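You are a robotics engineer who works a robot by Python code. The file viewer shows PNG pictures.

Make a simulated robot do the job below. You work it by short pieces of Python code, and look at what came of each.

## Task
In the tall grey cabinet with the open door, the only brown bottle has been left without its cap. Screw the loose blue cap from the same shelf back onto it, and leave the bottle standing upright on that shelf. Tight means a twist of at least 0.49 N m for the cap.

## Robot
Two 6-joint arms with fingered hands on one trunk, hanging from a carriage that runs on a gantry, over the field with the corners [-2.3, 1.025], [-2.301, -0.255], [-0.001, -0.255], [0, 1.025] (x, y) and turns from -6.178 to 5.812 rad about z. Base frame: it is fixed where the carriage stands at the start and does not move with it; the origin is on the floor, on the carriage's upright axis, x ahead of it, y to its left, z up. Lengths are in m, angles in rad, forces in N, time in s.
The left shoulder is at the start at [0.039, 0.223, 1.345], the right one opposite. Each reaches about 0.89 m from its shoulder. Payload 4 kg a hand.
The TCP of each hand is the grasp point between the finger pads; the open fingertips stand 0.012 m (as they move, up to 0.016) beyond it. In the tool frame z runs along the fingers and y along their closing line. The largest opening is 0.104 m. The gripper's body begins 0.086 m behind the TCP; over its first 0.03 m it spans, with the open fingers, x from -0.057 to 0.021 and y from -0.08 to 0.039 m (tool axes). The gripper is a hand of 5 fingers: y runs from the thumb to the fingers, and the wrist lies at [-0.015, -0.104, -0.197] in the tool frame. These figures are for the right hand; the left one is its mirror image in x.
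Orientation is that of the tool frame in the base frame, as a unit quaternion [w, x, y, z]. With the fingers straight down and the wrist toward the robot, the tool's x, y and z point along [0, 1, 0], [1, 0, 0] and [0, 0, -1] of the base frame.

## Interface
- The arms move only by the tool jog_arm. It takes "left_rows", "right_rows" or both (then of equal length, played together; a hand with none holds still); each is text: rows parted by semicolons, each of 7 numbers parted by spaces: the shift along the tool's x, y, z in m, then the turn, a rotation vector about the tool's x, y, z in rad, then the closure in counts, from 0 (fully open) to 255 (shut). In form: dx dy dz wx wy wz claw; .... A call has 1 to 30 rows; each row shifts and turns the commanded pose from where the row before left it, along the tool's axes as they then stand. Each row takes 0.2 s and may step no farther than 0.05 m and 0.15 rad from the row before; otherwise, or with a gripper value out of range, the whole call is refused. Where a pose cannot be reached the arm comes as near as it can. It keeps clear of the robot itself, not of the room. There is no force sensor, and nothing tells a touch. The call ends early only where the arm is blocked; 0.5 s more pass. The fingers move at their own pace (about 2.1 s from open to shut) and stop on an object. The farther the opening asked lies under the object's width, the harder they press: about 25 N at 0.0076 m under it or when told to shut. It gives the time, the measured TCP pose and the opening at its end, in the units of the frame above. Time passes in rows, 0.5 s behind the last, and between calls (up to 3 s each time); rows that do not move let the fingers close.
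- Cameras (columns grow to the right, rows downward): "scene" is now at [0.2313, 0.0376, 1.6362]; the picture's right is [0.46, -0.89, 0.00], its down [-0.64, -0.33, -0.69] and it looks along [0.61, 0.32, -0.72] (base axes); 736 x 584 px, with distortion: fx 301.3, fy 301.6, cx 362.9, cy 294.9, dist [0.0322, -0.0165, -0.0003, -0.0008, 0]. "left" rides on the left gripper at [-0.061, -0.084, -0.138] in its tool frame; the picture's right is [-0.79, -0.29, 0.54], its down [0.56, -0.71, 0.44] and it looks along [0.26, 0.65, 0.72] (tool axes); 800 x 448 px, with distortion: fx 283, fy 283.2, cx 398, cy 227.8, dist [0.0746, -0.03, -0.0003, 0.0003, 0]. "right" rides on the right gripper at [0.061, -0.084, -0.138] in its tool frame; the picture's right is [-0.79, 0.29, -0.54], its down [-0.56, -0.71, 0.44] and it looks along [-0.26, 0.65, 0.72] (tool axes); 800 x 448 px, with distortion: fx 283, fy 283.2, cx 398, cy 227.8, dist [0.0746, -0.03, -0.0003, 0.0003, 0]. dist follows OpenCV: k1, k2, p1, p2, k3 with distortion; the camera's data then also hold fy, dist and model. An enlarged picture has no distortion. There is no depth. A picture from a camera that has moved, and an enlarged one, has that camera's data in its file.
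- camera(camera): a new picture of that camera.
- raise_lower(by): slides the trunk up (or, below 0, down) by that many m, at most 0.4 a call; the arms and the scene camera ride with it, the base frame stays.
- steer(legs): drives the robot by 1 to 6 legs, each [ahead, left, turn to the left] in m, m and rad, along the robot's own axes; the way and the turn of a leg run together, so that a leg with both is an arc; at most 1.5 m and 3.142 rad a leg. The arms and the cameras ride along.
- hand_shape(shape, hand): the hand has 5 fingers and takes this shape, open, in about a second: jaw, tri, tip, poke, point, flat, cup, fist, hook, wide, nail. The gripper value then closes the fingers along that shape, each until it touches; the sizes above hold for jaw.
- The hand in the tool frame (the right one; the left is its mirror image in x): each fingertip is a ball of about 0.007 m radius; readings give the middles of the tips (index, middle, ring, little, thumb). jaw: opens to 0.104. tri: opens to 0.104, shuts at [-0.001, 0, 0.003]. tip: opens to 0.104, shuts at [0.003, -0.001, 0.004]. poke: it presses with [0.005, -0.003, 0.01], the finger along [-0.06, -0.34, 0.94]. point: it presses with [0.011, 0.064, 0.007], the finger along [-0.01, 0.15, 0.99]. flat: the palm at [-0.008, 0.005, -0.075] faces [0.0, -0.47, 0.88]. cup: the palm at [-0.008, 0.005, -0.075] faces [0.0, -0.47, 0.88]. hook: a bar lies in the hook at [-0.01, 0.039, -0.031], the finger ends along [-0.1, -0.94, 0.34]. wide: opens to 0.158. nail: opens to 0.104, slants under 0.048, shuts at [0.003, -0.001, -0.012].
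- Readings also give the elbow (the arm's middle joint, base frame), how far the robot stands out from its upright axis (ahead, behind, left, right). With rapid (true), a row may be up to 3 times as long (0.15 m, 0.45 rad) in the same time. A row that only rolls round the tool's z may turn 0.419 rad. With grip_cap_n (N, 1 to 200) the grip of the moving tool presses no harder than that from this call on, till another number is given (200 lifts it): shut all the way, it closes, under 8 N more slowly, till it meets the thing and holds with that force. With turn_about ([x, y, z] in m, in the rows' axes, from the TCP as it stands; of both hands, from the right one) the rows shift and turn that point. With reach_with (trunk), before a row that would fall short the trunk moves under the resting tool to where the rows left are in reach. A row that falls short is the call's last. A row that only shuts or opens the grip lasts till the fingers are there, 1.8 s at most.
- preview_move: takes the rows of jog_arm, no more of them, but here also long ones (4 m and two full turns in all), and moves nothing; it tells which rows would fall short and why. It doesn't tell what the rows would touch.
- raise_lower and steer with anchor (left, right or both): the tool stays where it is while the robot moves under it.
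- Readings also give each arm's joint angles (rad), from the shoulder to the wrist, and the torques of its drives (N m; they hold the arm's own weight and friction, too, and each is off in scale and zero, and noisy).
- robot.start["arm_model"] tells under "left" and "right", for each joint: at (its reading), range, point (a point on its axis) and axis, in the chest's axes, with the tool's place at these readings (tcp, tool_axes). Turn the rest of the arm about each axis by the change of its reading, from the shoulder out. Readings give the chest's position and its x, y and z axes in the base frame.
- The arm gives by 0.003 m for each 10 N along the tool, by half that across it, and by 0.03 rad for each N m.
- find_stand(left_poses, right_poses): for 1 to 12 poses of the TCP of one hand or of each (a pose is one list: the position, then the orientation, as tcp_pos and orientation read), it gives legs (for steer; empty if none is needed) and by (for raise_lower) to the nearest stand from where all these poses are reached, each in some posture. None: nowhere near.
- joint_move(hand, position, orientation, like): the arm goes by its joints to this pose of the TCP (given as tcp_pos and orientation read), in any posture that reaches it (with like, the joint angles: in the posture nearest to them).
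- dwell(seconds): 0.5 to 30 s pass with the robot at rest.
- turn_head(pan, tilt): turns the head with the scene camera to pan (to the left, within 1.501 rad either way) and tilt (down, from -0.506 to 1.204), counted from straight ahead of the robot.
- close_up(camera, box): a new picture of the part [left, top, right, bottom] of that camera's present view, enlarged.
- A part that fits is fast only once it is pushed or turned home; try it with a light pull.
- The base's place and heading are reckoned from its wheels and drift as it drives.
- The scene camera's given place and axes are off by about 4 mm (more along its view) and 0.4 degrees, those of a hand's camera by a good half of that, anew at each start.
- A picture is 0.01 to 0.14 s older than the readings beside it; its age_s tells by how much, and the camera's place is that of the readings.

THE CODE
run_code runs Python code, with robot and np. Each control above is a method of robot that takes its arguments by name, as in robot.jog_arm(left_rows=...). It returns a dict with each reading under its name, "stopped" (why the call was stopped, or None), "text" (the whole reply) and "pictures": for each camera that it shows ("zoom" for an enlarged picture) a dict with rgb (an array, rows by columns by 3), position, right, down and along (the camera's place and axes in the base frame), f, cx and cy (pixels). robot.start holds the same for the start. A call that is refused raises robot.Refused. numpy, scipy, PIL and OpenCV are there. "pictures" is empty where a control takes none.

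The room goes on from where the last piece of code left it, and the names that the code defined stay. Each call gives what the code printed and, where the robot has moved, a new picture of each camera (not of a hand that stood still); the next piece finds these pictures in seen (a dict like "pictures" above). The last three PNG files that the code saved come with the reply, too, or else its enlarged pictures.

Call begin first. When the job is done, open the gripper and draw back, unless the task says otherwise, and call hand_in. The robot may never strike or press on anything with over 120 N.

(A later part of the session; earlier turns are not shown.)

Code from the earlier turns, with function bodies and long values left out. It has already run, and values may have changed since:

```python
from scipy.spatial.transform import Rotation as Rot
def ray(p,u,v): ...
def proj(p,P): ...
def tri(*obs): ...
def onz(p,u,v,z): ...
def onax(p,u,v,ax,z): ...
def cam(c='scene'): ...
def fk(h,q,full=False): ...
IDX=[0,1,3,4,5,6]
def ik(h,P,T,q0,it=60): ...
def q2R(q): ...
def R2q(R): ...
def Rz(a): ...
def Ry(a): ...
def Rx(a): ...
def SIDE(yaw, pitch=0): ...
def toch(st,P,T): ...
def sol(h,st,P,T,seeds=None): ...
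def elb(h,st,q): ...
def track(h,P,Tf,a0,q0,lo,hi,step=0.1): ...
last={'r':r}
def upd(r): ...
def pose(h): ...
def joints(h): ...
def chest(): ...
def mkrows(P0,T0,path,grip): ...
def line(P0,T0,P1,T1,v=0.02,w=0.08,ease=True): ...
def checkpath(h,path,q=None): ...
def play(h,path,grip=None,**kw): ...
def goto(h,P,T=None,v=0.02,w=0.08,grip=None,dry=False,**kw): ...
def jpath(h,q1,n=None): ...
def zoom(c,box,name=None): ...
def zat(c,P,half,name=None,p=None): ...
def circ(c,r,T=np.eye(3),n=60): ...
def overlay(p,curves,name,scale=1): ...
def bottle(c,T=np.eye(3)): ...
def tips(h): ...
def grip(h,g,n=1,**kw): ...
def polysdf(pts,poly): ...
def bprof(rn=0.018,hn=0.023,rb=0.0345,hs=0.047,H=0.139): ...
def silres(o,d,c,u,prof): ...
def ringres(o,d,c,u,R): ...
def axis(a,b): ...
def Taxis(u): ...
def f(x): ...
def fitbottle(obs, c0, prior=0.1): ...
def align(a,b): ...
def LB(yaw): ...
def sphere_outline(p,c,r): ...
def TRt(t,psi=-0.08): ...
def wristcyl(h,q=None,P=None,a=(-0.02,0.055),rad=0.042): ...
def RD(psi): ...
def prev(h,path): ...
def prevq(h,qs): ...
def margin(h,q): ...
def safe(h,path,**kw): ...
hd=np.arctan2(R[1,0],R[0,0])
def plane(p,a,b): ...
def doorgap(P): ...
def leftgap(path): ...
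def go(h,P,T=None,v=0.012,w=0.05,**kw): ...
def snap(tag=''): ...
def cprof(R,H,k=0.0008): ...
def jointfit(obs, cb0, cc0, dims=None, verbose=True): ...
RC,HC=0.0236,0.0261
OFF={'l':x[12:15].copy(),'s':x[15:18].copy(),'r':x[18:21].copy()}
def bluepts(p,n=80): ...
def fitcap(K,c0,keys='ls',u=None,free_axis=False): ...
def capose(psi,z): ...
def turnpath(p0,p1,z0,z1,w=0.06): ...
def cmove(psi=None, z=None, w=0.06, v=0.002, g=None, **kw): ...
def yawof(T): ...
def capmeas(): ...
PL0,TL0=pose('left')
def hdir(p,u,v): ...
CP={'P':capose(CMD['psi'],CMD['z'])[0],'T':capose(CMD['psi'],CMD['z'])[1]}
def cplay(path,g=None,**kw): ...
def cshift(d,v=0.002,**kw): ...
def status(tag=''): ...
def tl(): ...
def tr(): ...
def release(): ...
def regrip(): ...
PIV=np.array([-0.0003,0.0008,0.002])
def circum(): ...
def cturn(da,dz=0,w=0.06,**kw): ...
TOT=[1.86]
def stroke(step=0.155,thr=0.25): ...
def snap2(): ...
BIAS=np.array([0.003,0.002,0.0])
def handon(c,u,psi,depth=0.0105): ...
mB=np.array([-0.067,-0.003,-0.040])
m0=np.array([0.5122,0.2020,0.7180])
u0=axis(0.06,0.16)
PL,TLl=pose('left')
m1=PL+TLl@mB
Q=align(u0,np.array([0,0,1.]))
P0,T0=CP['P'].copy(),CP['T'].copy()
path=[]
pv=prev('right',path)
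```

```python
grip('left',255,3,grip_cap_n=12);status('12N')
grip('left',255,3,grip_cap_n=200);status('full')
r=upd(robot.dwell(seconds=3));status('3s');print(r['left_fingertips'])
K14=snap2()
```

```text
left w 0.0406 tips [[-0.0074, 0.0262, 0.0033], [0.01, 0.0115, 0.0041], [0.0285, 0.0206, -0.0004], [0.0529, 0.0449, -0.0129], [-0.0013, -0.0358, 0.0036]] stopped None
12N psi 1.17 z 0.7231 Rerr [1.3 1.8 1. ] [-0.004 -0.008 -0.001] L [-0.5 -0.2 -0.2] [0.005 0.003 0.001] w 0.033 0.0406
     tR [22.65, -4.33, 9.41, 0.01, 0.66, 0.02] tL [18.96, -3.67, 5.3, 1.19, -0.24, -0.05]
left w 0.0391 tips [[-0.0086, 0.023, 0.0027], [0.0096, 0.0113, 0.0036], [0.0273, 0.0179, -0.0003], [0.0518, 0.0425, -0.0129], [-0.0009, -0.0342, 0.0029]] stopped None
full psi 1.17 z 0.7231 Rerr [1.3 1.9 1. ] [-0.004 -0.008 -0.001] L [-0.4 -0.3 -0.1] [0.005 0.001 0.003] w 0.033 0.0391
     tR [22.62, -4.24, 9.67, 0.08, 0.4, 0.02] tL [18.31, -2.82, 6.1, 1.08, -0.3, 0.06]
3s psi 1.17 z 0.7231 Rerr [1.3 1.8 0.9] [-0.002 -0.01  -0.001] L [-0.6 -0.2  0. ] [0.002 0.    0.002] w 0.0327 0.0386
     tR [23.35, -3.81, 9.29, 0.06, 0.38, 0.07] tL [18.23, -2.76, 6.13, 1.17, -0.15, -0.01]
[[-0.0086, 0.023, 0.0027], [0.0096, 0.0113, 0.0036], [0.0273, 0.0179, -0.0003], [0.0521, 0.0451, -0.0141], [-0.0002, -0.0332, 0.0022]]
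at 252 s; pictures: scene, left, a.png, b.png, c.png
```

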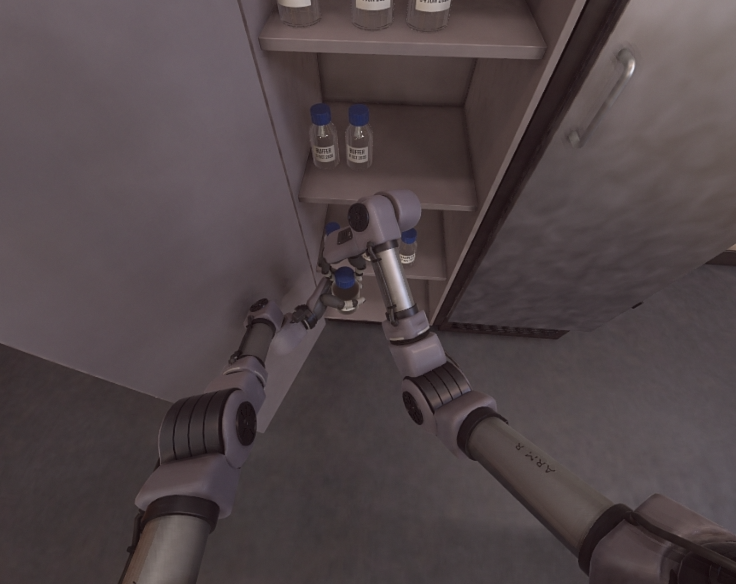

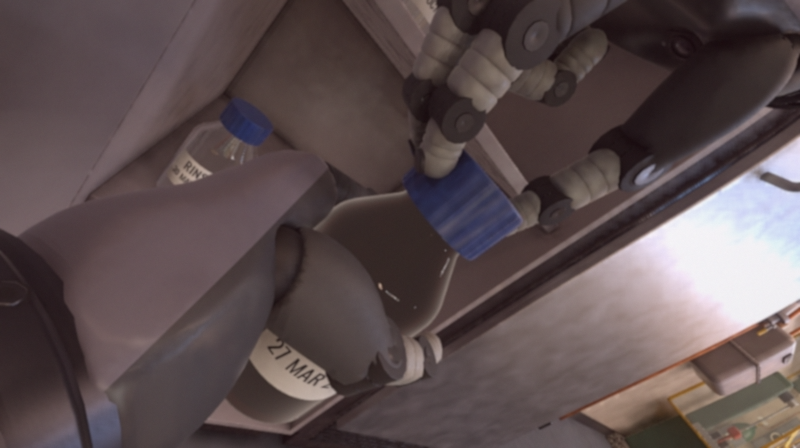

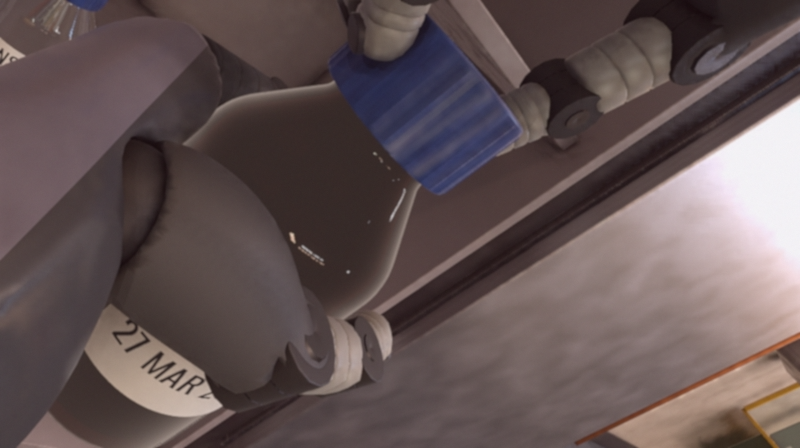

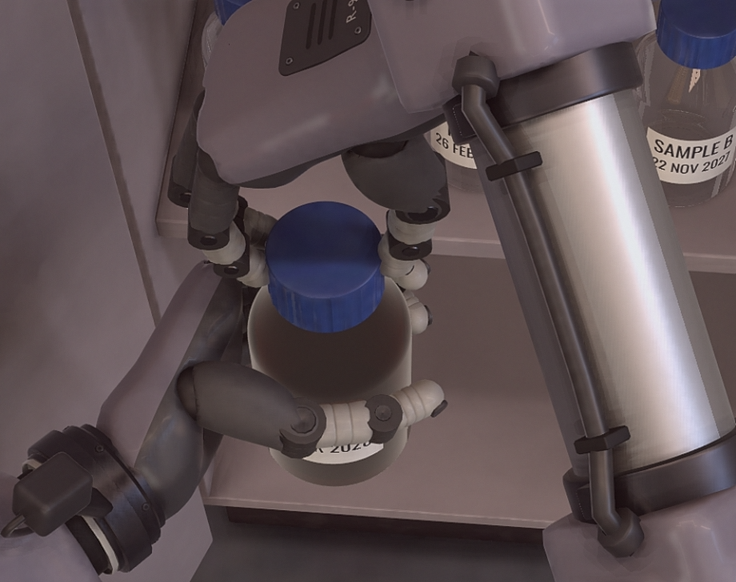

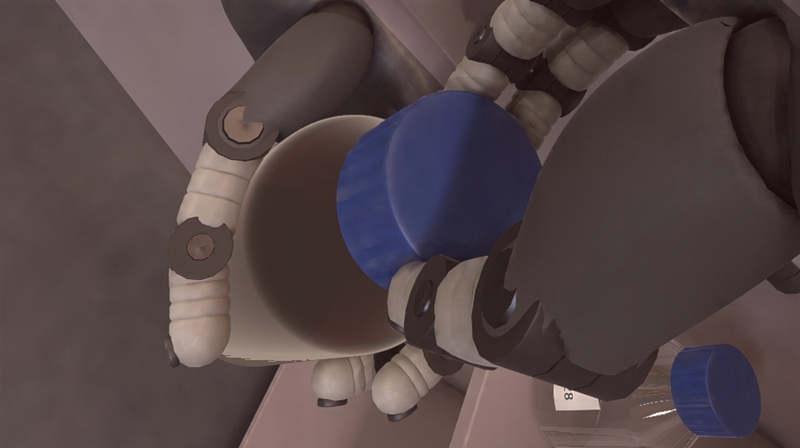

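```python
for i in range(2):
    cshift([0,0,-0.002],v=0.001);status('push')
upd(robot.dwell(seconds=2));status('held')
ok=tl()[3]>1.9
Za_=zoom('left',[200,140,700,420],'d.png')
cshift([0,0,0.0025],v=0.001);status('eased')
if ok:
    grip('right',255,2,grip_cap_n=4);status('4N')
    grip('right',80);upd(robot.dwell(seconds=2));status('open');print(last['r']['left_fingertips'])
K15=snap2()
```

```text
push psi 1.17 z 0.7211 Rerr [0.5 2.9 3. ] [-0.002 -0.006 -0.001] L [-0.9  0.2 -0.5] [-0.     0.002  0.002] w 0.0329 0.0385
     tR [21.36, -4.4, 8.68, -0.07, 0.46, 0.11] tL [19.46, -4.43, 6.79, 1.53, -0.65, 0.01]
push psi 1.17 z 0.7191 Rerr [1.2 1.9 3.2] [-0.004 -0.008 -0.003] L [-0.5 -0.6 -0.9] [-0.002  0.002  0.004] w 0.0329 0.0378
     tR [19.14, -3.35, 7.93, -0.07, 0.41, -0.05] tL [21.11, -4.18, 7.64, 1.95, -1.28, 0.02]
held psi 1.17 z 0.7191 Rerr [1.3 1.8 3.3] [-0.002 -0.01  -0.001] L [-0.5 -0.7 -0.8] [-0.003  0.001  0.003] w 0.0329 0.0373
     tR [18.99, -3.4, 7.63, -0.22, 0.19, 0.01] tL [21.92, -4.47, 7.8, 2.02, -1.1, 0.1]
eased psi 1.17 z 0.7216 Rerr [0.9 1.2 2.8] [-0.002 -0.01  -0.001] L [-1.2 -0.4  1.1] [-0.001 -0.003  0.005] w 0.0329 0.0375
     tR [20.01, -3.47, 8.53, 0.03, -0.09, 0.06] tL [20.72, -3.4, 7.11, 1.71, -0.42, 0.15]
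right w 0.0358 tips [[0.0081, 0.0247, 0.0042], [-0.01, 0.0249, 0.0038], [-0.0272, -0.0053, -0.064], [-0.0431, -0.0069, -0.0708], [0.0, -0.0313, 0.0032]] stopped None
4N psi 1.17 z 0.7216 Rerr [0.8 1.3 3. ] [-0.002 -0.01  -0.001] L [-1.3 -0.5  0.8] [ 0.001 -0.003  0.003] w 0.0358 0.0377
     tR [20.45, -3.82, 8.34, -0.12, -0.11, 0.05] tL [20.69, -3.36, 7.56, 1.87, -0.57, 0.18]
right w 0.0726 tips [[0.0099, 0.0419, 0.0048], [-0.0103, 0.0432, 0.0041], [-0.0259, -0.0067, -0.0564], [-0.0424, -0.0091, -0.0626], [-0.0005, -0.0443, 0.0024]] stopped None
open psi 1.17 z 0.7216 Rerr [0.4 0.6 1. ] [-0.004 -0.008 -0.001] L [-1.1 -1.1  0.8] [-0.001  0.003 -0.001] w 0.0726 0.0376
     tR [21.27, -4.06, 8.56, -0.05, 0.79, 0.01] tL [19.97, -4.61, 6.38, 1.54, -1.08, -0.09]
[[-0.0078, 0.0248, 0.0032], [0.0098, 0.0117, 0.0034], [0.0269, 0.0189, -0.0006], [0.0491, 0.0305, -0.0126], [0.0, -0.0337, 0.0023]]
at 262 s; pictures: scene, right, a.png, b.png, c.png
```

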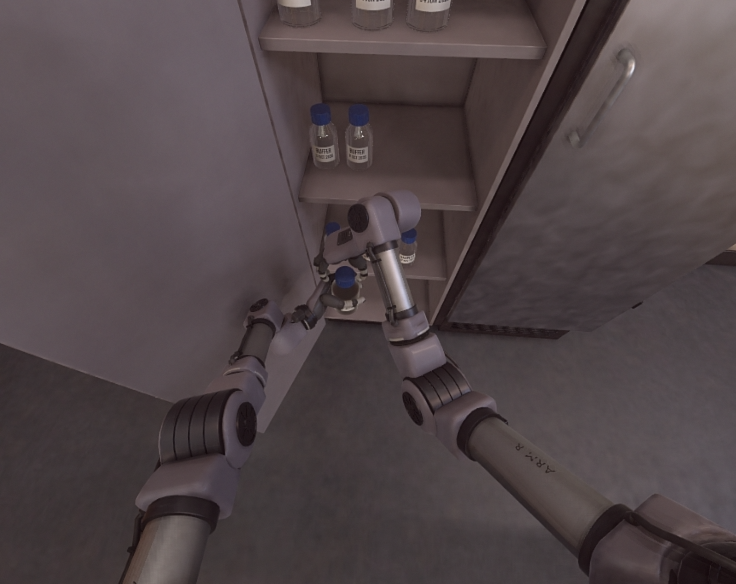

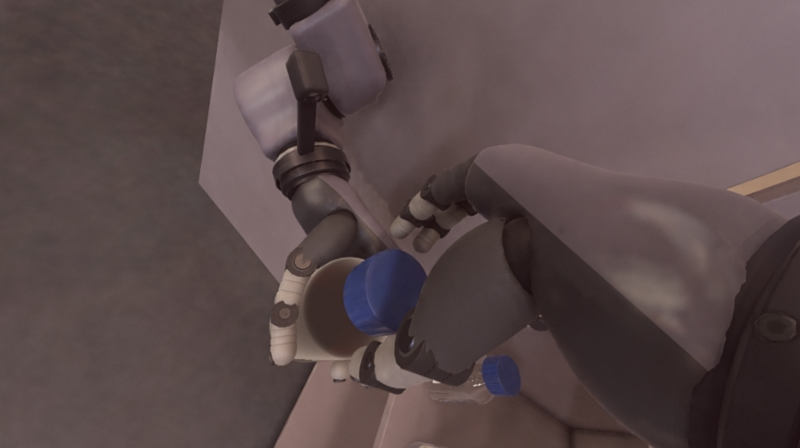

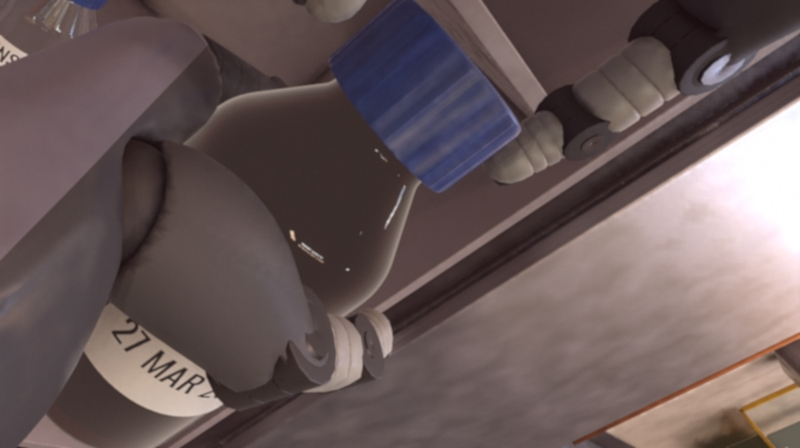

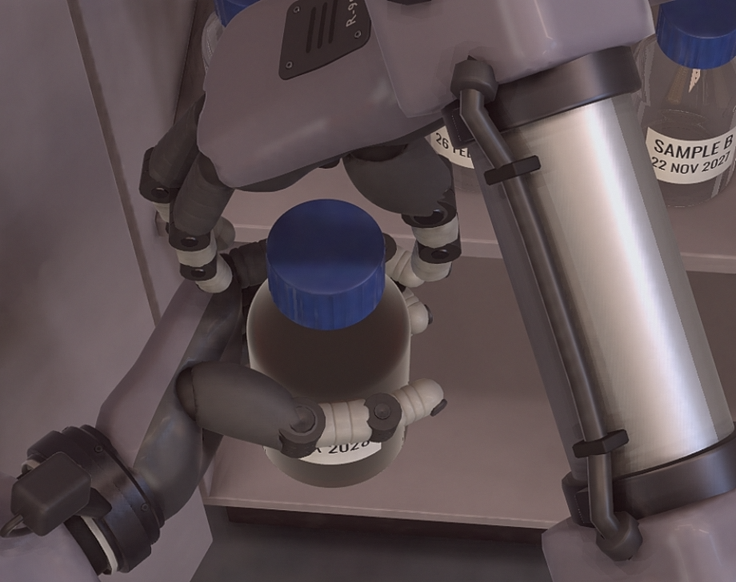

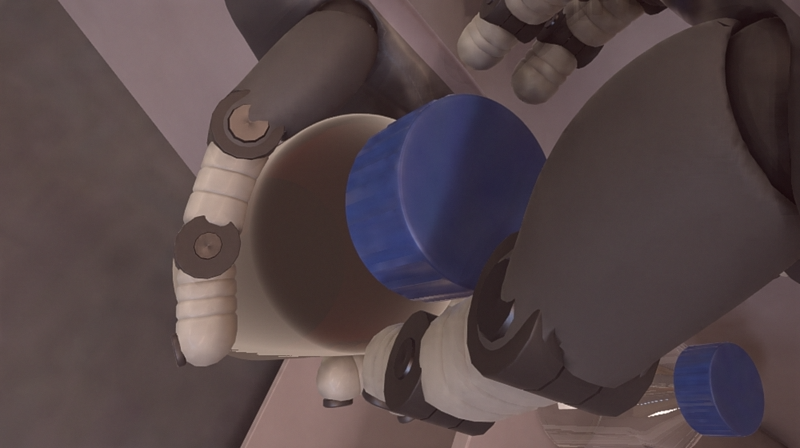

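```python
oL=dict(bs=[(310,85),(270,90),(225,102),(190,138),(416,195),(402,235),(388,275),(362,305),(200,422),(170,446),(47,413),(65,435),(70,372)],
 cs=[(329,62),(360,32),(400,3),(445,30),(480,72),(521,130),(480,162),(438,193),(338,88)],cb=[(360,115),(390,150),(415,176)])
oS=dict(ct=[(265,248),(286,211),(326,199),(365,211),(385,247),(366,282),(325,295),(285,283)],cs=[(270,290),(292,320),(328,331),(367,319),(385,285)],
 bs=[(247,330),(255,297),(250,360),(400,290),(411,330),(410,375),(404,440),(385,470),(335,488),(290,476),(266,448)])
oR=dict(cs=[(345,210),(354,163),(395,122),(430,100),(465,94),(510,109),(542,150),(355,255),(385,288),(420,300),(460,298)],ct=[(397,175),(408,128),(408,225),(445,268)],
 bs=[(172,260),(235,354),(300,357),(360,113),(315,121),(285,141)])
cb15,ub15,cc15,uc15,x15=jointfit([(K15['l'],oL,0.15),(K15['s'],oS,0.06),(K15['r'],oR,0.15)],m1,m1+[0,0,0.006],dims=(RC,HC),verbose=False)
print('cap top above mouth',(cc15-cb15)@ub15)
PL,TLl=K15['PL'];print('mouth in left tool',TLl.T@(cb15-PL),TLl.T@ub15)
UB=0.6*ub15+0.4*uc15;UB/=np.linalg.norm(UB);print(UB)
P,T=K15['PR'];print('cap rel tcp',cc15+BIAS-P,'CP',CP['P'])
for psi in(1.7,1.6,0.8,0.7,0.6):
    Pn,Tn=handon(cc15,UB,psi,0.0115);C,R=chest();q,e=ik('right',R.T@(Pn-C),R.T@Tn,joints('right'));print(psi,Pn,q,round(margin('right',q),3))
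```

```text
mouth [0.5028 0.1998 0.7229] axis [ 0.0366 -0.0131  0.9992] | cap top [0.5031 0.1989 0.7289] axis [ 0.0173 -0.0152  0.9997] R,H [0.0236 0.0261] offs [ 0.0021  0.0007  0.0016  0.0006  0.0052  0.0002 -0.0024 -0.0014 -0.0017] rms 0.95
cap bottom rel mouth [-0.0001 -0.0005 -0.0201]
cap top above mouth 0.006055935577919171
mouth in left tool [-0.064   0.0004 -0.0395] [-0.9953  0.0702 -0.0661]
[ 0.0289 -0.0139  0.9995]
cap rel tcp [ 0.0027 -0.0011  0.0063] CP [0.503  0.2014 0.7216]
1.7 [0.5053 0.2019 0.7175] [ 0.9213 -0.0952  0.      1.0324  0.6616 -1.9283 -1.3691] 0.079
1.6 [0.5053 0.202  0.7175] [ 0.88   -0.095   0.      1.1115  0.6514 -1.9022 -1.2728] 0.105
0.8 [0.5061 0.202  0.7174] [ 0.6408 -0.1942  0.      1.5094  0.278  -1.6653 -0.6144] 0.094
0.7 [0.5062 0.202  0.7174] [ 0.6213 -0.2187  0.      1.5322  0.2027 -1.6367 -0.5404] 0.063
0.6 [0.5063 0.2019 0.7174] [ 0.6039 -0.2449  0.      1.5491  0.1234 -1.6082 -0.4664] 0.03
at 262 s; pictures: none, as the robot has not moved
```

```python
UB=axis(0.022,-0.012);PIV[:]=[0,-0.001,0.002]
Pn,Tn=handon(cc15,UB,1.68,0.0105)
cplay(line(CP['P'],CP['T'],Pn,Tn,0.002,0.07,ease=False));status('back')
regrip();c=circum();print('centre',c);PIV[:2]=0.5*PIV[:2]+0.5*c;status('gripped')
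Zx=zoom('left',[360,110,640,300],'a.png')
cshift(-0.001*UB)
def turnsteps(n,step,thr):
    for i in range(n):
        cturn(-step,-0.0005*step);TOT[0]+=step
        P,T=pose('right');PL,TL_=pose('left')
        print('  tot %.2f psi %.2f'%(TOT[0],yawof(CP['T'])-hd),'lagR %.3f'%Rot.from_matrix(T@CP['T'].T).as_rotvec()[2],'L %.3f'%Rot.from_matrix(TL_@TL0.T).as_rotvec()[2],tr(),tl(),last['r']['right_gripper_width'],last['r']['left_gripper_width'])
        if abs(tr()[5]+0.03)>thr: return True
    return False
t=turnsteps(8,0.125,0.25)
Zx=zoom('left',[360,110,640,300],'b.png');Zy=zoom('right',[230,210,500,400],'c.png')
```

```text
back psi 1.68 z 0.7185 Rerr [0.9 1.2 2.7] [-0.001 -0.009  0.001] L [-1.1 -1.2  0.7] [-0.001  0.003 -0.001] w 0.0726 0.0375
     tR [23.58, -2.7, 8.79, 0.13, 0.45, 0.0] tL [19.28, -4.36, 6.6, 1.52, -1.18, -0.11]
right w 0.0507 tips [[0.0081, 0.0325, 0.004], [-0.0106, 0.0317, 0.0037], [-0.0263, -0.0081, -0.0561], [-0.0427, -0.0101, -0.0623], [-0.0002, -0.0328, 0.0031]] stopped None
right w 0.0391 tips [[0.0078, 0.026, 0.0032], [-0.0103, 0.0243, 0.0041], [-0.0262, -0.0065, -0.0561], [-0.0427, -0.0101, -0.0623], [0.0007, -0.0321, 0.003]] stopped None
right w 0.0358 tips [[0.0078, 0.026, 0.0032], [-0.0098, 0.0228, 0.0033], [-0.0268, -0.0063, -0.0641], [-0.0424, -0.0088, -0.0678], [-0.0004, -0.029, 0.0026]] stopped None
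centre [ 0.0037 -0.0015]
gripped psi 1.68 z 0.7185 Rerr [0.5 1.6 2.2] [ 0.001 -0.008 -0.003] L [-1.1 -1.1  0.5] [-0.001  0.006  0.002] w 0.0358 0.0375
     tR [23.96, -2.78, 9.11, 0.14, 0.36, -0.03] tL [19.89, -4.35, 5.82, 1.47, -0.96, -0.13]
  tot 3.84 psi 1.55 lagR 0.000 L -0.002 [23.19 -2.02  8.21 -0.44  0.74 -0.13] [20.95 -4.99  6.98  1.6  -1.36 -0.07] 0.0335 0.037
  tot 3.97 psi 1.43 lagR 0.006 L -0.002 [21.8  -1.91  8.53 -0.45  0.94 -0.12] [20.37 -5.43  7.08  1.69 -1.74 -0.14] 0.0335 0.0369
  tot 4.09 psi 1.30 lagR 0.003 L -0.001 [22.71 -2.72  8.36  0.11  1.   -0.07] [19.75 -4.76  6.57  1.58 -1.19 -0.1 ] 0.0329 0.0374
  tot 4.22 psi 1.18 lagR 0.004 L -0.002 [22.2  -3.73  8.68 -0.18  1.07 -0.1 ] [19.99 -5.35  6.35  1.39 -1.34 -0.15] 0.0326 0.0381
  tot 4.34 psi 1.05 lagR 0.007 L -0.002 [21.51 -3.69  8.76  0.03  1.06 -0.05] [20.21 -5.07  6.61  1.58 -1.2  -0.08] 0.0326 0.0384
  tot 4.47 psi 0.93 lagR 0.004 L -0.001 [21.71 -4.05  8.62  0.01  1.09 -0.08] [19.81 -4.98  6.53  1.52 -1.14 -0.09] 0.0326 0.0385
  tot 4.59 psi 0.80 lagR -0.000 L 0.001 [20.31 -5.02  8.71 -0.13  0.99 -0.01] [20.02 -4.95  6.22  1.67 -0.86 -0.07] 0.0326 0.0376
  tot 4.72 psi 0.68 lagR 0.008 L 0.001 [20.44 -5.15  8.62 -0.15  1.01 -0.03] [19.67 -5.43  6.6   1.56 -1.07  0.01] 0.0326 0.0372
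at 277 s; pictures: scene, right, a.png, b.png, c.png
```

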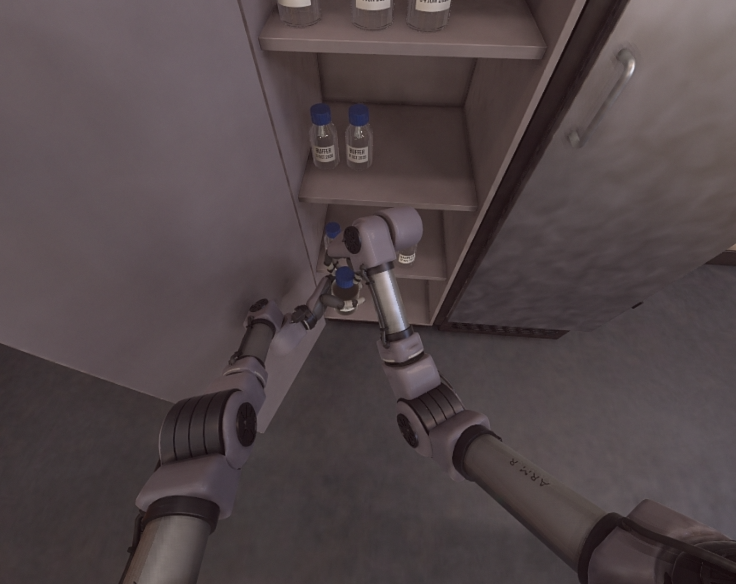

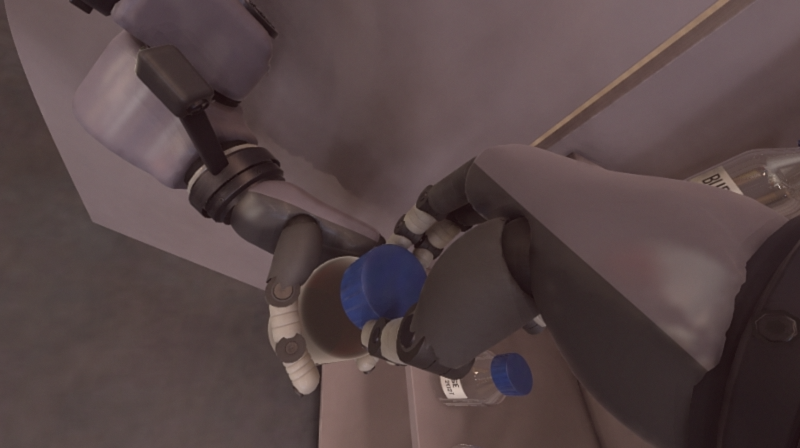

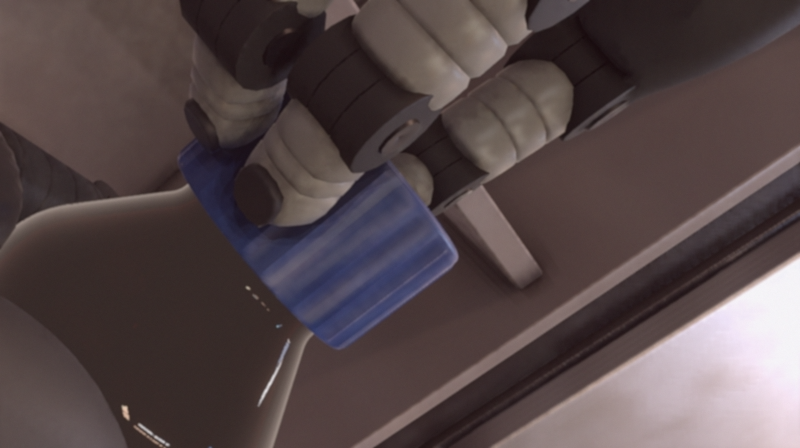

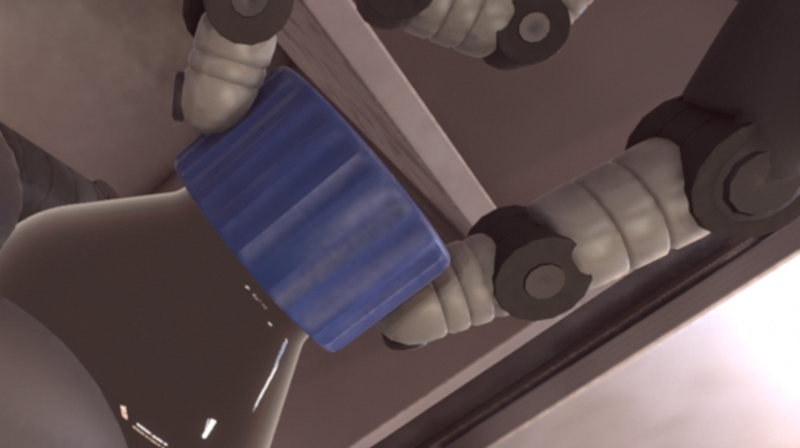

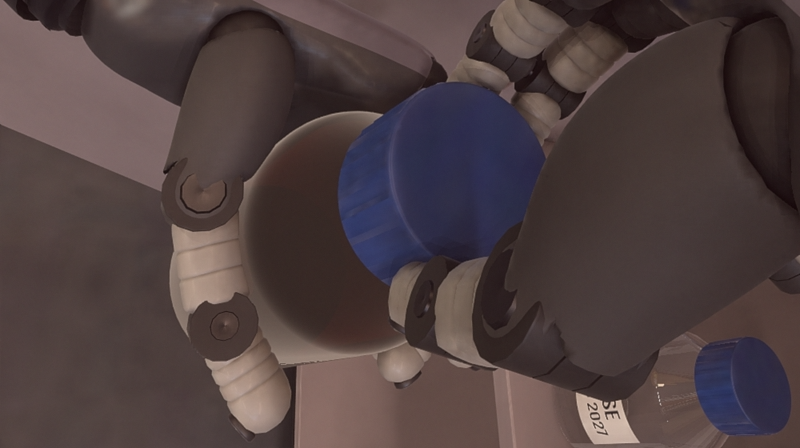

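```python
def back(shift=(0,0,0)):
    grip('right',90);psi=yawof(CP['T'])-hd;cturn(1.68-psi,0.0008,w=0.08)
    if np.any(shift): cshift(CP['T']@np.array(shift))
back((0.0025,0,0));PIV[:]=[0.0005,-0.001,0.002]
regrip();c=circum();print('centre',c);PIV[:2]=0.5*PIV[:2]+0.5*c;status('gripped')
Zx=zoom('left',[360,110,640,300],'a.png')
cshift(-0.001*UB)
t=turnsteps(8,0.125,0.25)
Zx=zoom('left',[360,110,640,300],'b.png');Zy=zoom('right',[230,210,500,400],'c.png')
```

```text
right w 0.0665 tips [[0.0089, 0.041, 0.004], [-0.0102, 0.0398, 0.0046], [-0.0262, -0.0067, -0.0558], [-0.0426, -0.0099, -0.0622], [0.0003, -0.0424, 0.0028]] stopped None
right w 0.0525 tips [[0.0095, 0.0334, 0.0035], [-0.0097, 0.0344, 0.0041], [-0.0251, -0.0062, -0.0553], [-0.0421, -0.0106, -0.0613], [-0.0005, -0.0341, 0.0035]] stopped None
right w 0.0405 tips [[0.0074, 0.027, 0.0037], [-0.0101, 0.0262, 0.0027], [-0.0259, -0.0075, -0.056], [-0.0424, -0.0093, -0.0625], [0.0, -0.0304, 0.0027]] stopped None
right w 0.0348 tips [[0.0084, 0.0265, 0.0049], [-0.0095, 0.0249, 0.0025], [-0.0271, -0.0061, -0.064], [-0.0421, -0.0083, -0.0683], [-0.0013, -0.0281, 0.0022]] stopped None
centre [ 0.0018 -0.0005]
gripped psi 1.68 z 0.7178 Rerr [3.6 0.8 2.3] [-0.001 -0.011 -0.001] L [-1.5  2.4  0. ] [-0.001  0.003  0.003] w 0.0348 0.0375
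     tR [23.95, -3.12, 8.92, 0.23, 0.61, -0.01] tL [19.7, -4.95, 5.98, 1.34, -0.98, -0.17]
  tot 4.84 psi 1.55 lagR 0.000 L -0.002 [22.66 -3.06  8.75  0.28  0.46  0.09] [20.18 -4.9   6.    1.66 -0.73 -0.07] 0.0344 0.0371
  tot 4.97 psi 1.43 lagR 0.003 L -0.002 [22.27 -3.87  8.25  0.21  0.28 -0.01] [20.25 -4.39  6.84  1.81 -0.62  0.01] 0.0344 0.0372
  tot 5.09 psi 1.30 lagR -0.001 L 0.001 [21.96 -3.96  8.03  0.13  0.21  0.08] [20.19 -4.12  7.12  1.73 -0.52  0.13] 0.0344 0.0371
  tot 5.22 psi 1.18 lagR 0.004 L 0.002 [21.   -3.84  8.55 -0.04  0.3   0.03] [20.02 -3.82  7.07  1.74 -0.65  0.13] 0.0342 0.0369
  tot 5.34 psi 1.05 lagR 0.001 L 0.002 [20.83 -4.2   8.48 -0.01  0.53  0.02] [20.2  -3.87  6.65  1.61 -0.48  0.05] 0.0342 0.0372
  tot 5.47 psi 0.93 lagR 0.004 L 0.001 [20.33 -4.78  8.6  -0.01  0.6   0.01] [20.27 -4.17  7.04  1.82 -0.82  0.09] 0.0342 0.0374
  tot 5.59 psi 0.80 lagR 0.006 L 0.003 [19.79 -5.04  9.09 -0.06  0.54  0.05] [20.42 -4.13  6.37  1.6  -0.29  0.14] 0.0337 0.0368
  tot 5.72 psi 0.68 lagR 0.004 L 0.002 [19.47 -5.9   8.93 -0.14  0.5   0.09] [20.3  -3.98  6.43  1.82 -0.28  0.11] 0.034 0.0369
at 296 s; pictures: scene, a.png, b.png, c.png
```

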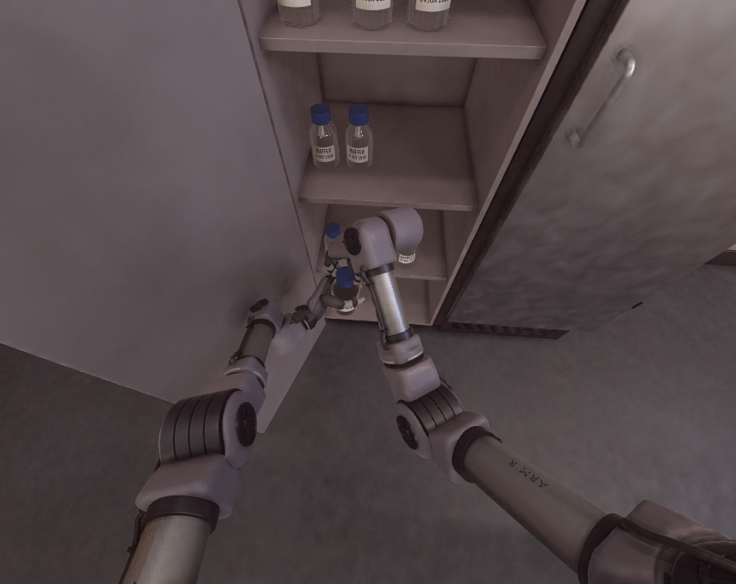

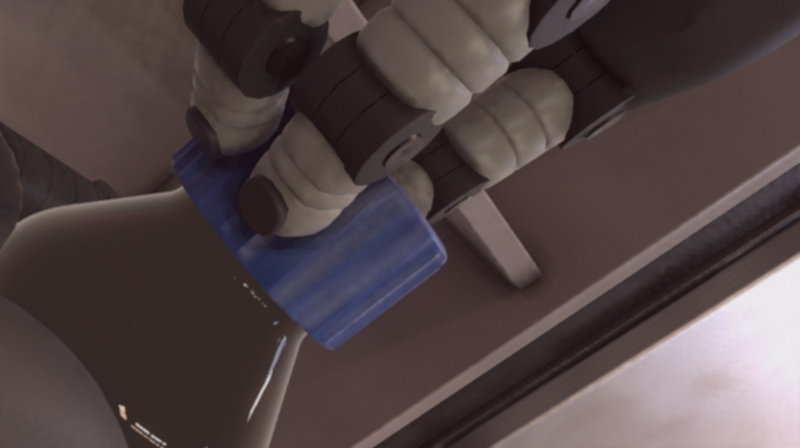

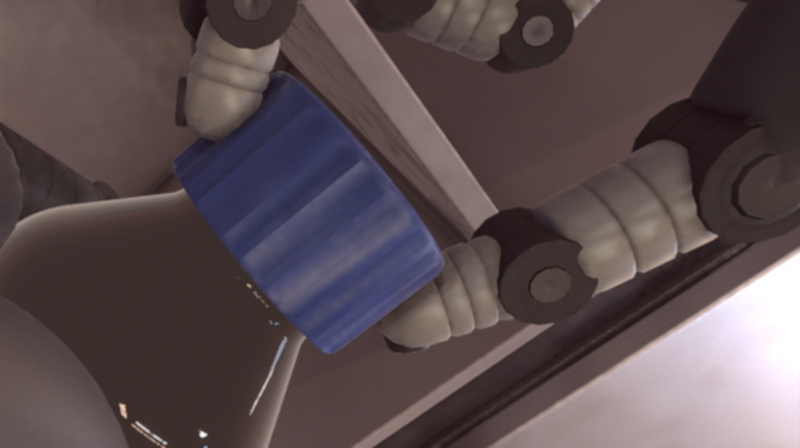

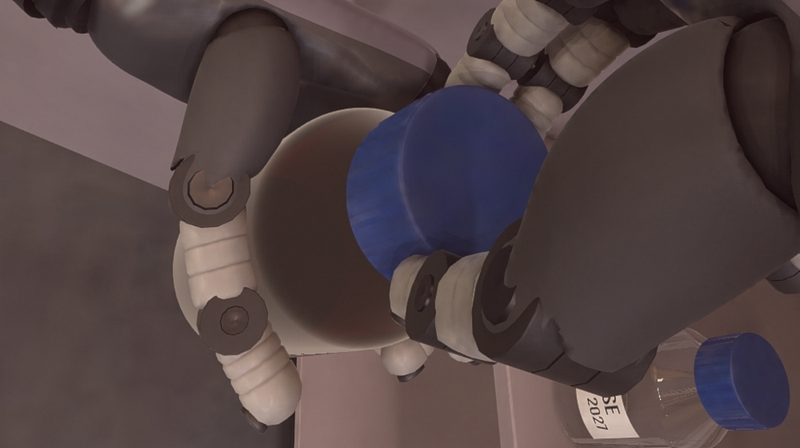

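```python
for k in range(2):
    back()
    regrip();c=circum();print('centre',c);PIV[:2]=0.6*PIV[:2]+0.4*c;status('gripped')
    Zx=zoom('left',[360,110,640,300],'a.png')
    cshift(-0.0008*UB)
    t=turnsteps(8,0.125,0.25)
    if t:break
Zx=zoom('left',[360,110,640,300],'b.png');Zy=zoom('right',[230,210,500,400],'c.png')
```

```text
right w 0.0669 tips [[0.0088, 0.041, 0.0039], [-0.0096, 0.0416, 0.0036], [-0.0261, -0.007, -0.0552], [-0.0423, -0.01, -0.0615], [0.0002, -0.0415, 0.0033]] stopped None
right w 0.0533 tips [[0.0092, 0.0333, 0.0043], [-0.01, 0.0335, 0.0039], [-0.0259, -0.0069, -0.0554], [-0.0423, -0.01, -0.0615], [0.0007, -0.0349, 0.0027]] stopped None
right w 0.0402 tips [[0.0073, 0.0266, 0.0037], [-0.0098, 0.0276, 0.0049], [-0.0265, -0.0073, -0.0562], [-0.0426, -0.0098, -0.0632], [-0.0001, -0.0301, 0.0032]] stopped None
right w 0.0348 tips [[0.0076, 0.0248, 0.0045], [-0.0095, 0.0259, 0.0036], [-0.0263, -0.0058, -0.0642], [-0.0418, -0.0093, -0.0687], [-0.0013, -0.0273, 0.0031]] stopped None
centre [-0.0026 -0.0003]
gripped psi 1.68 z 0.7171 Rerr [ 2.  -0.5  3.4] [ 0.002 -0.006 -0.001] L [-1.5  2.4  0.2] [-0.002  0.004  0.002] w 0.0348 0.0374
     tR [23.84, -3.23, 9.17, 0.33, 0.54, -0.05] tL [18.97, -4.83, 6.23, 1.29, -0.98, -0.14]
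  tot 5.84 psi 1.55 lagR 0.000 L 0.001 [22.69 -3.15  8.51  0.09  0.77 -0.07] [20.38 -5.5   6.08  1.45 -1.12 -0.14] 0.0347 0.0369
  tot 5.97 psi 1.43 lagR 0.001 L -0.002 [22.71 -3.27  8.17  0.16  0.52  0.02] [20.56 -4.5   6.12  1.71 -0.77 -0.09] 0.0347 0.0365
  tot 6.09 psi 1.30 lagR 0.003 L -0.002 [22.31 -3.34  8.16 -0.12  0.63  0.03] [19.85 -4.82  6.84  1.55 -0.99  0.01] 0.0347 0.0368
  tot 6.22 psi 1.18 lagR 0.002 L -0.002 [21.08 -4.08  8.45  0.08  0.47  0.01] [20.6  -4.9   6.48  1.67 -0.65  0.  ] 0.0347 0.0368
  tot 6.34 psi 1.05 lagR 0.003 L -0.002 [20.15 -3.71  8.41  0.18  0.54  0.07] [20.6  -4.23  6.54  1.82 -0.7   0.01] 0.0344 0.0368
  tot 6.47 psi 0.93 lagR 0.006 L 0.001 [20.29 -4.57  8.27 -0.16  0.6  -0.02] [20.   -3.96  7.01  1.74 -0.81  0.11] 0.0344 0.0369
  tot 6.59 psi 0.80 lagR 0.002 L 0.001 [20.87 -5.14  8.69 -0.13  0.58  0.01] [19.37 -3.51  6.54  1.73 -0.48  0.09] 0.0344 0.0369
  tot 6.72 psi 0.68 lagR 0.004 L -0.002 [20.58 -5.37  9.01 -0.18  0.44  0.1 ] [19.93 -3.48  6.38  1.75 -0.39  0.11] 0.0344 0.0369
right w 0.0684 tips [[0.0089, 0.0404, 0.0041], [-0.0095, 0.0413, 0.0045], [-0.0261, -0.0075, -0.0567], [-0.0417, -0.0102, -0.0618], [-0.0004, -0.0424, 0.0028]] stopped None
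right w 0.053 tips [[0.0083, 0.0336, 0.0036], [-0.0103, 0.0322, 0.004], [-0.0261, -0.0075, -0.0567], [-0.0417, -0.0098, -0.0604], [-0.0005, -0.0341, 0.0036]] stopped None
right w 0.0408 tips [[0.0083, 0.0243, 0.0041], [-0.0103, 0.0267, 0.0048], [-0.0261, -0.0075, -0.0567], [-0.0417, -0.0113, -0.0626], [-0.0002, -0.0316, 0.0028]] stopped None
right w 0.0342 tips [[0.0087, 0.0223, 0.0039], [-0.0104, 0.025, 0.0044], [-0.027, -0.0057, -0.0643], [-0.0413, -0.0082, -0.0687], [0.0007, -0.0301, 0.0034]] stopped None
centre [-0.0045 -0.0025]
gripped psi 1.68 z 0.7166 Rerr [ 0.9 -1.6  4.6] [-0.002 -0.007 -0.001] L [-1.5  2.3 -0.2] [-0.     0.004  0.   ] w 0.0342 0.037
     tR [23.6, -3.02, 8.8, 0.25, 0.58, -0.03] tL [19.42, -4.66, 6.49, 1.53, -1.29, -0.07]
  tot 6.84 psi 1.55 lagR 0.003 L -0.001 [22.9  -3.57  8.07  0.24  1.05 -0.1 ] [19.73 -5.83  6.5   1.51 -1.61 -0.09] 0.0336 0.0373
  tot 6.97 psi 1.43 lagR -0.003 L -0.001 [21.45 -3.12  7.97 -0.08  0.97 -0.12] [20.63 -5.99  6.95  1.91 -1.68 -0.13] 0.0336 0.0373
  tot 7.09 psi 1.30 lagR 0.010 L -0.005 [22.22 -2.87  7.93  0.04  1.09  0.  ] [20.54 -5.92  7.11  1.86 -1.61 -0.05] 0.0336 0.0368
  tot 7.22 psi 1.18 lagR 0.010 L -0.011 [20.73 -2.79  8.2  -0.43  1.59  0.01] [20.56 -6.8   6.81  1.85 -1.9  -0.12] 0.0331 0.0374
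  tot 7.34 psi 1.05 lagR 0.007 L -0.014 [21.54 -2.63  7.96 -0.35  1.75  0.07] [20.02 -6.09  6.88  1.93 -1.89 -0.23] 0.0327 0.0367
  tot 7.47 psi 0.93 lagR 0.020 L -0.021 [20.73 -3.03  8.08 -0.78  1.98  0.19] [19.69 -5.74  6.82  1.83 -1.83 -0.18] 0.0328 0.0364
  tot 7.59 psi 0.80 lagR 0.022 L -0.023 [20.8  -2.82  8.55 -1.18  2.08  0.15] [19.51 -4.53  6.14  1.57 -1.65 -0.33] 0.0318 0.0363
  tot 7.72 psi 0.68 lagR 0.021 L -0.024 [21.62 -2.11  8.62 -1.57  2.36  0.16] [18.93 -4.52  6.26  1.48 -1.76 -0.32] 0.0317 0.0364
at 331 s; pictures: scene, right, a.png, b.png, c.png
```

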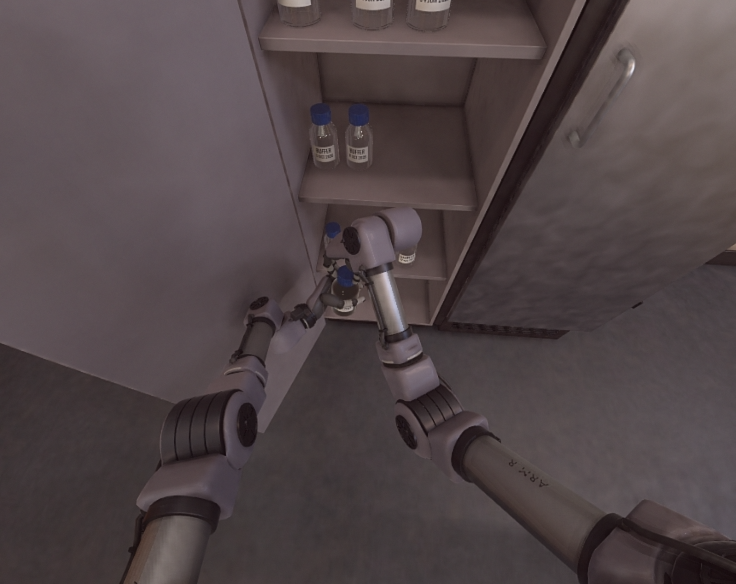

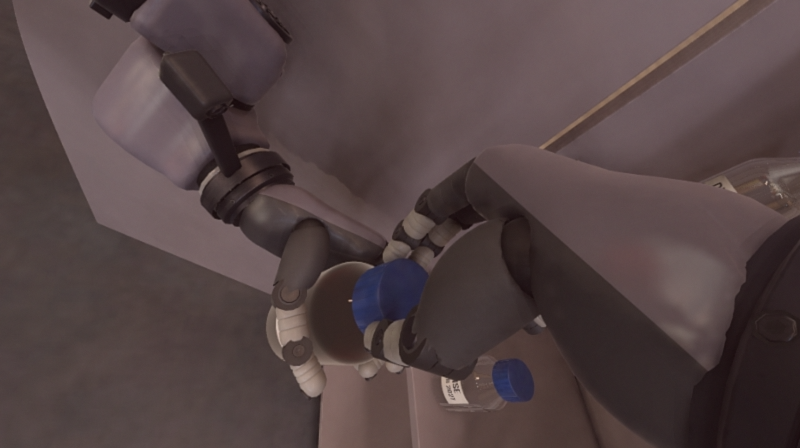

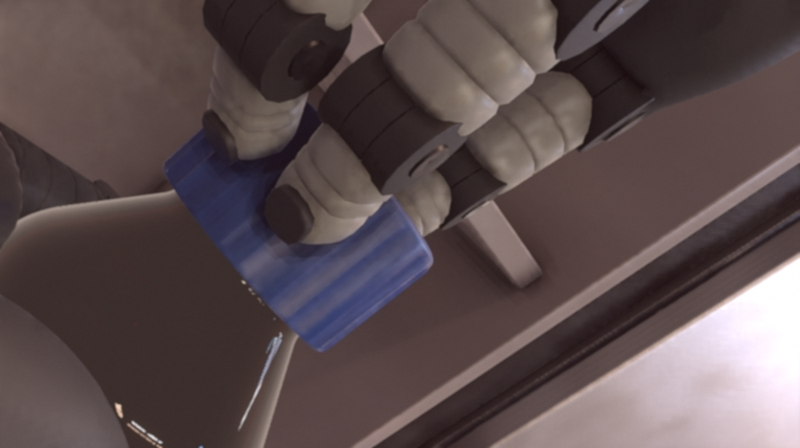

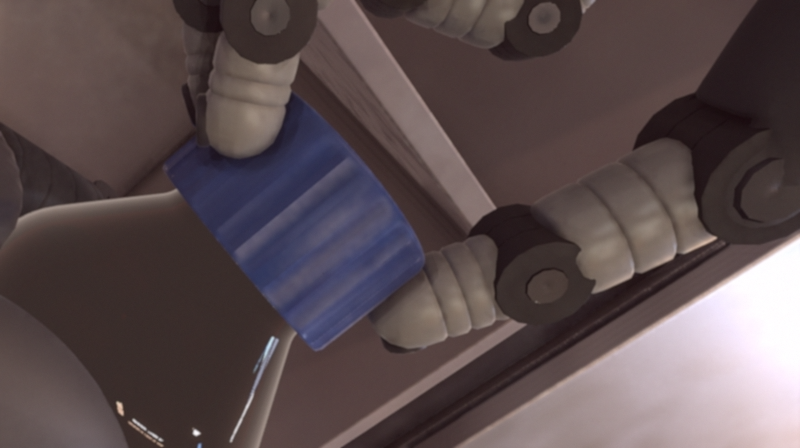

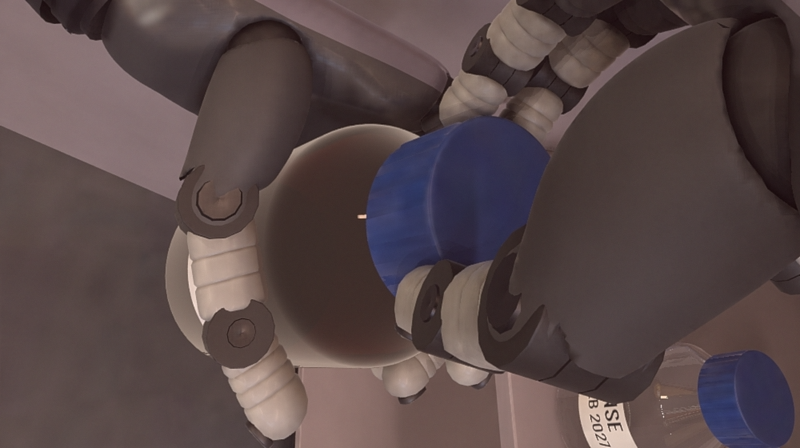

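```python
def avg(n=6):
    a=[];b=[];ya=[];yb=[]
    for i in range(n):
        upd(robot.dwell(seconds=0.5));a.append(tr());b.append(tl())
        ya.append(Rot.from_matrix(pose('right')[1]@CP['T'].T).as_rotvec()[2]);yb.append(Rot.from_matrix(pose('left')[1]@TL0.T).as_rotvec()[2])
    return dict(r=np.mean(a,0),l=np.mean(b,0),sr=np.std(a,0),sl=np.std(b,0),yr=np.mean(ya),yl=np.mean(yb),qr=joints('right'),ql=joints('left'))
def JT(h,q,c):
    C,R=chest();p,t,pts,axs=fk(h,q,True);pts=pts@R.T+C;axs=axs@R.T
    return np.array([np.r_[np.cross(axs[i],c-pts[i]),axs[i]] for i in IDX])
def wrench(A_,B_,c):
    Jr=JT('right',A_['qr'],c);Jl=JT('left',A_['ql'],c);sg=np.array([0.3,0.3,0.2,0.06,0.06,0.03])
    dr=A_['r']-B_['r'];dl=A_['l']-B_['l']
    wr=np.linalg.lstsq(Jr/sg[:,None],dr/sg,rcond=None)[0]
    Am=np.vstack([Jr/sg[:,None],-Jl/sg[:,None]]);w=np.linalg.lstsq(Am,np.r_[dr/sg,dl/sg],rcond=None)[0]
    print('right only',wr.round(2),'| both',w.round(2),'+-',np.sqrt(np.diag(np.linalg.inv(Am.T@Am)))[5].round(3),'res',(Am@w-np.r_[dr/sg,dl/sg]).round(1))
    print('twist by give: right %.2f left %.2f'%((A_['yr']-B_['yr'])/0.03,(A_['yl']-B_['yl'])/0.03));return w
H1=avg();print(H1);print(last['r']['right_fingertips'],circum())
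grip('right',255,2,grip_cap_n=5);grip('right',70)
H0=avg();print(H0)
capc=cc15-[0,0,0.015];w=wrench(H1,H0,capc)
K16=snap2()
```

```text
{'r': array([21.2717, -1.675 ,  8.6283, -1.45  ,  2.32  ,  0.2333]), 'l': array([18.8917, -4.1967,  6.1   ,  1.5867, -1.69  , -0.3517]), 'sr': array([0.1117, 0.2075, 0.1128, 0.0455, 0.0428, 0.0427]), 'sl': array([0.1867, 0.1087, 0.2122, 0.0304, 0.079 , 0.0372]), 'yr': np.float64(0.02088813441414276), 'yl': np.float64(-0.025966898221984794), 'qr': array([ 0.618, -0.225,  0.   ,  1.548,  0.19 , -1.639, -0.548]), 'ql': array([ 0.979, -0.218,  0.   ,  0.075,  1.73 , -0.981, -0.646])}
[[0.0071, 0.02, 0.0046], [-0.0105, 0.0243, 0.0041], [-0.027, -0.0043, -0.0658], [-0.0425, -0.0065, -0.0712], [0.0002, -0.0293, 0.0032]] [-0.0079 -0.003 ]
right w 0.0298 tips [[0.0077, 0.0182, 0.0037], [-0.0107, 0.0229, 0.0041], [-0.027, -0.0043, -0.0658], [-0.0425, -0.0065, -0.0712], [0.0042, -0.0261, 0.0023]] stopped None
right w 0.0757 tips [[0.0103, 0.0444, 0.0043], [-0.0099, 0.0442, 0.0043], [-0.0262, -0.0072, -0.0551], [-0.0414, -0.0103, -0.0625], [-0.0001, -0.0457, 0.003]] stopped None
{'r': array([20.0967, -4.7917,  8.485 , -0.2133,  0.9683, -0.0267]), 'l': array([19.915 , -4.8317,  6.4483,  1.525 , -1.045 , -0.0917]), 'sr': array([0.0948, 0.2302, 0.082 , 0.0205, 0.0146, 0.018 ]), 'sl': array([0.0955, 0.146 , 0.1265, 0.0126, 0.0171, 0.0195]), 'yr': np.float64(3.336504907893028e-05), 'yl': np.float64(-0.0007682466974217694), 'qr': array([ 0.616, -0.229,  0.   ,  1.548,  0.173, -1.628, -0.536]), 'ql': array([ 0.984, -0.216,  0.   ,  0.049,  1.77 , -0.967, -0.693])}
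right only [ 7.91 -0.56 -1.77  0.05  0.16 -0.57] | both [ 7.23 -0.41 -1.86  0.01  0.02 -0.65] +- 0.043 res [-0.4 -0.5  0.  -0.3 -0.2  0.  -0.1 -0.1 -1.1  0.2 -0.2 -0. ]
twist by give: right 0.70 left -0.84
at 340 s; pictures: scene, right, a.png, b.png, c.png
```

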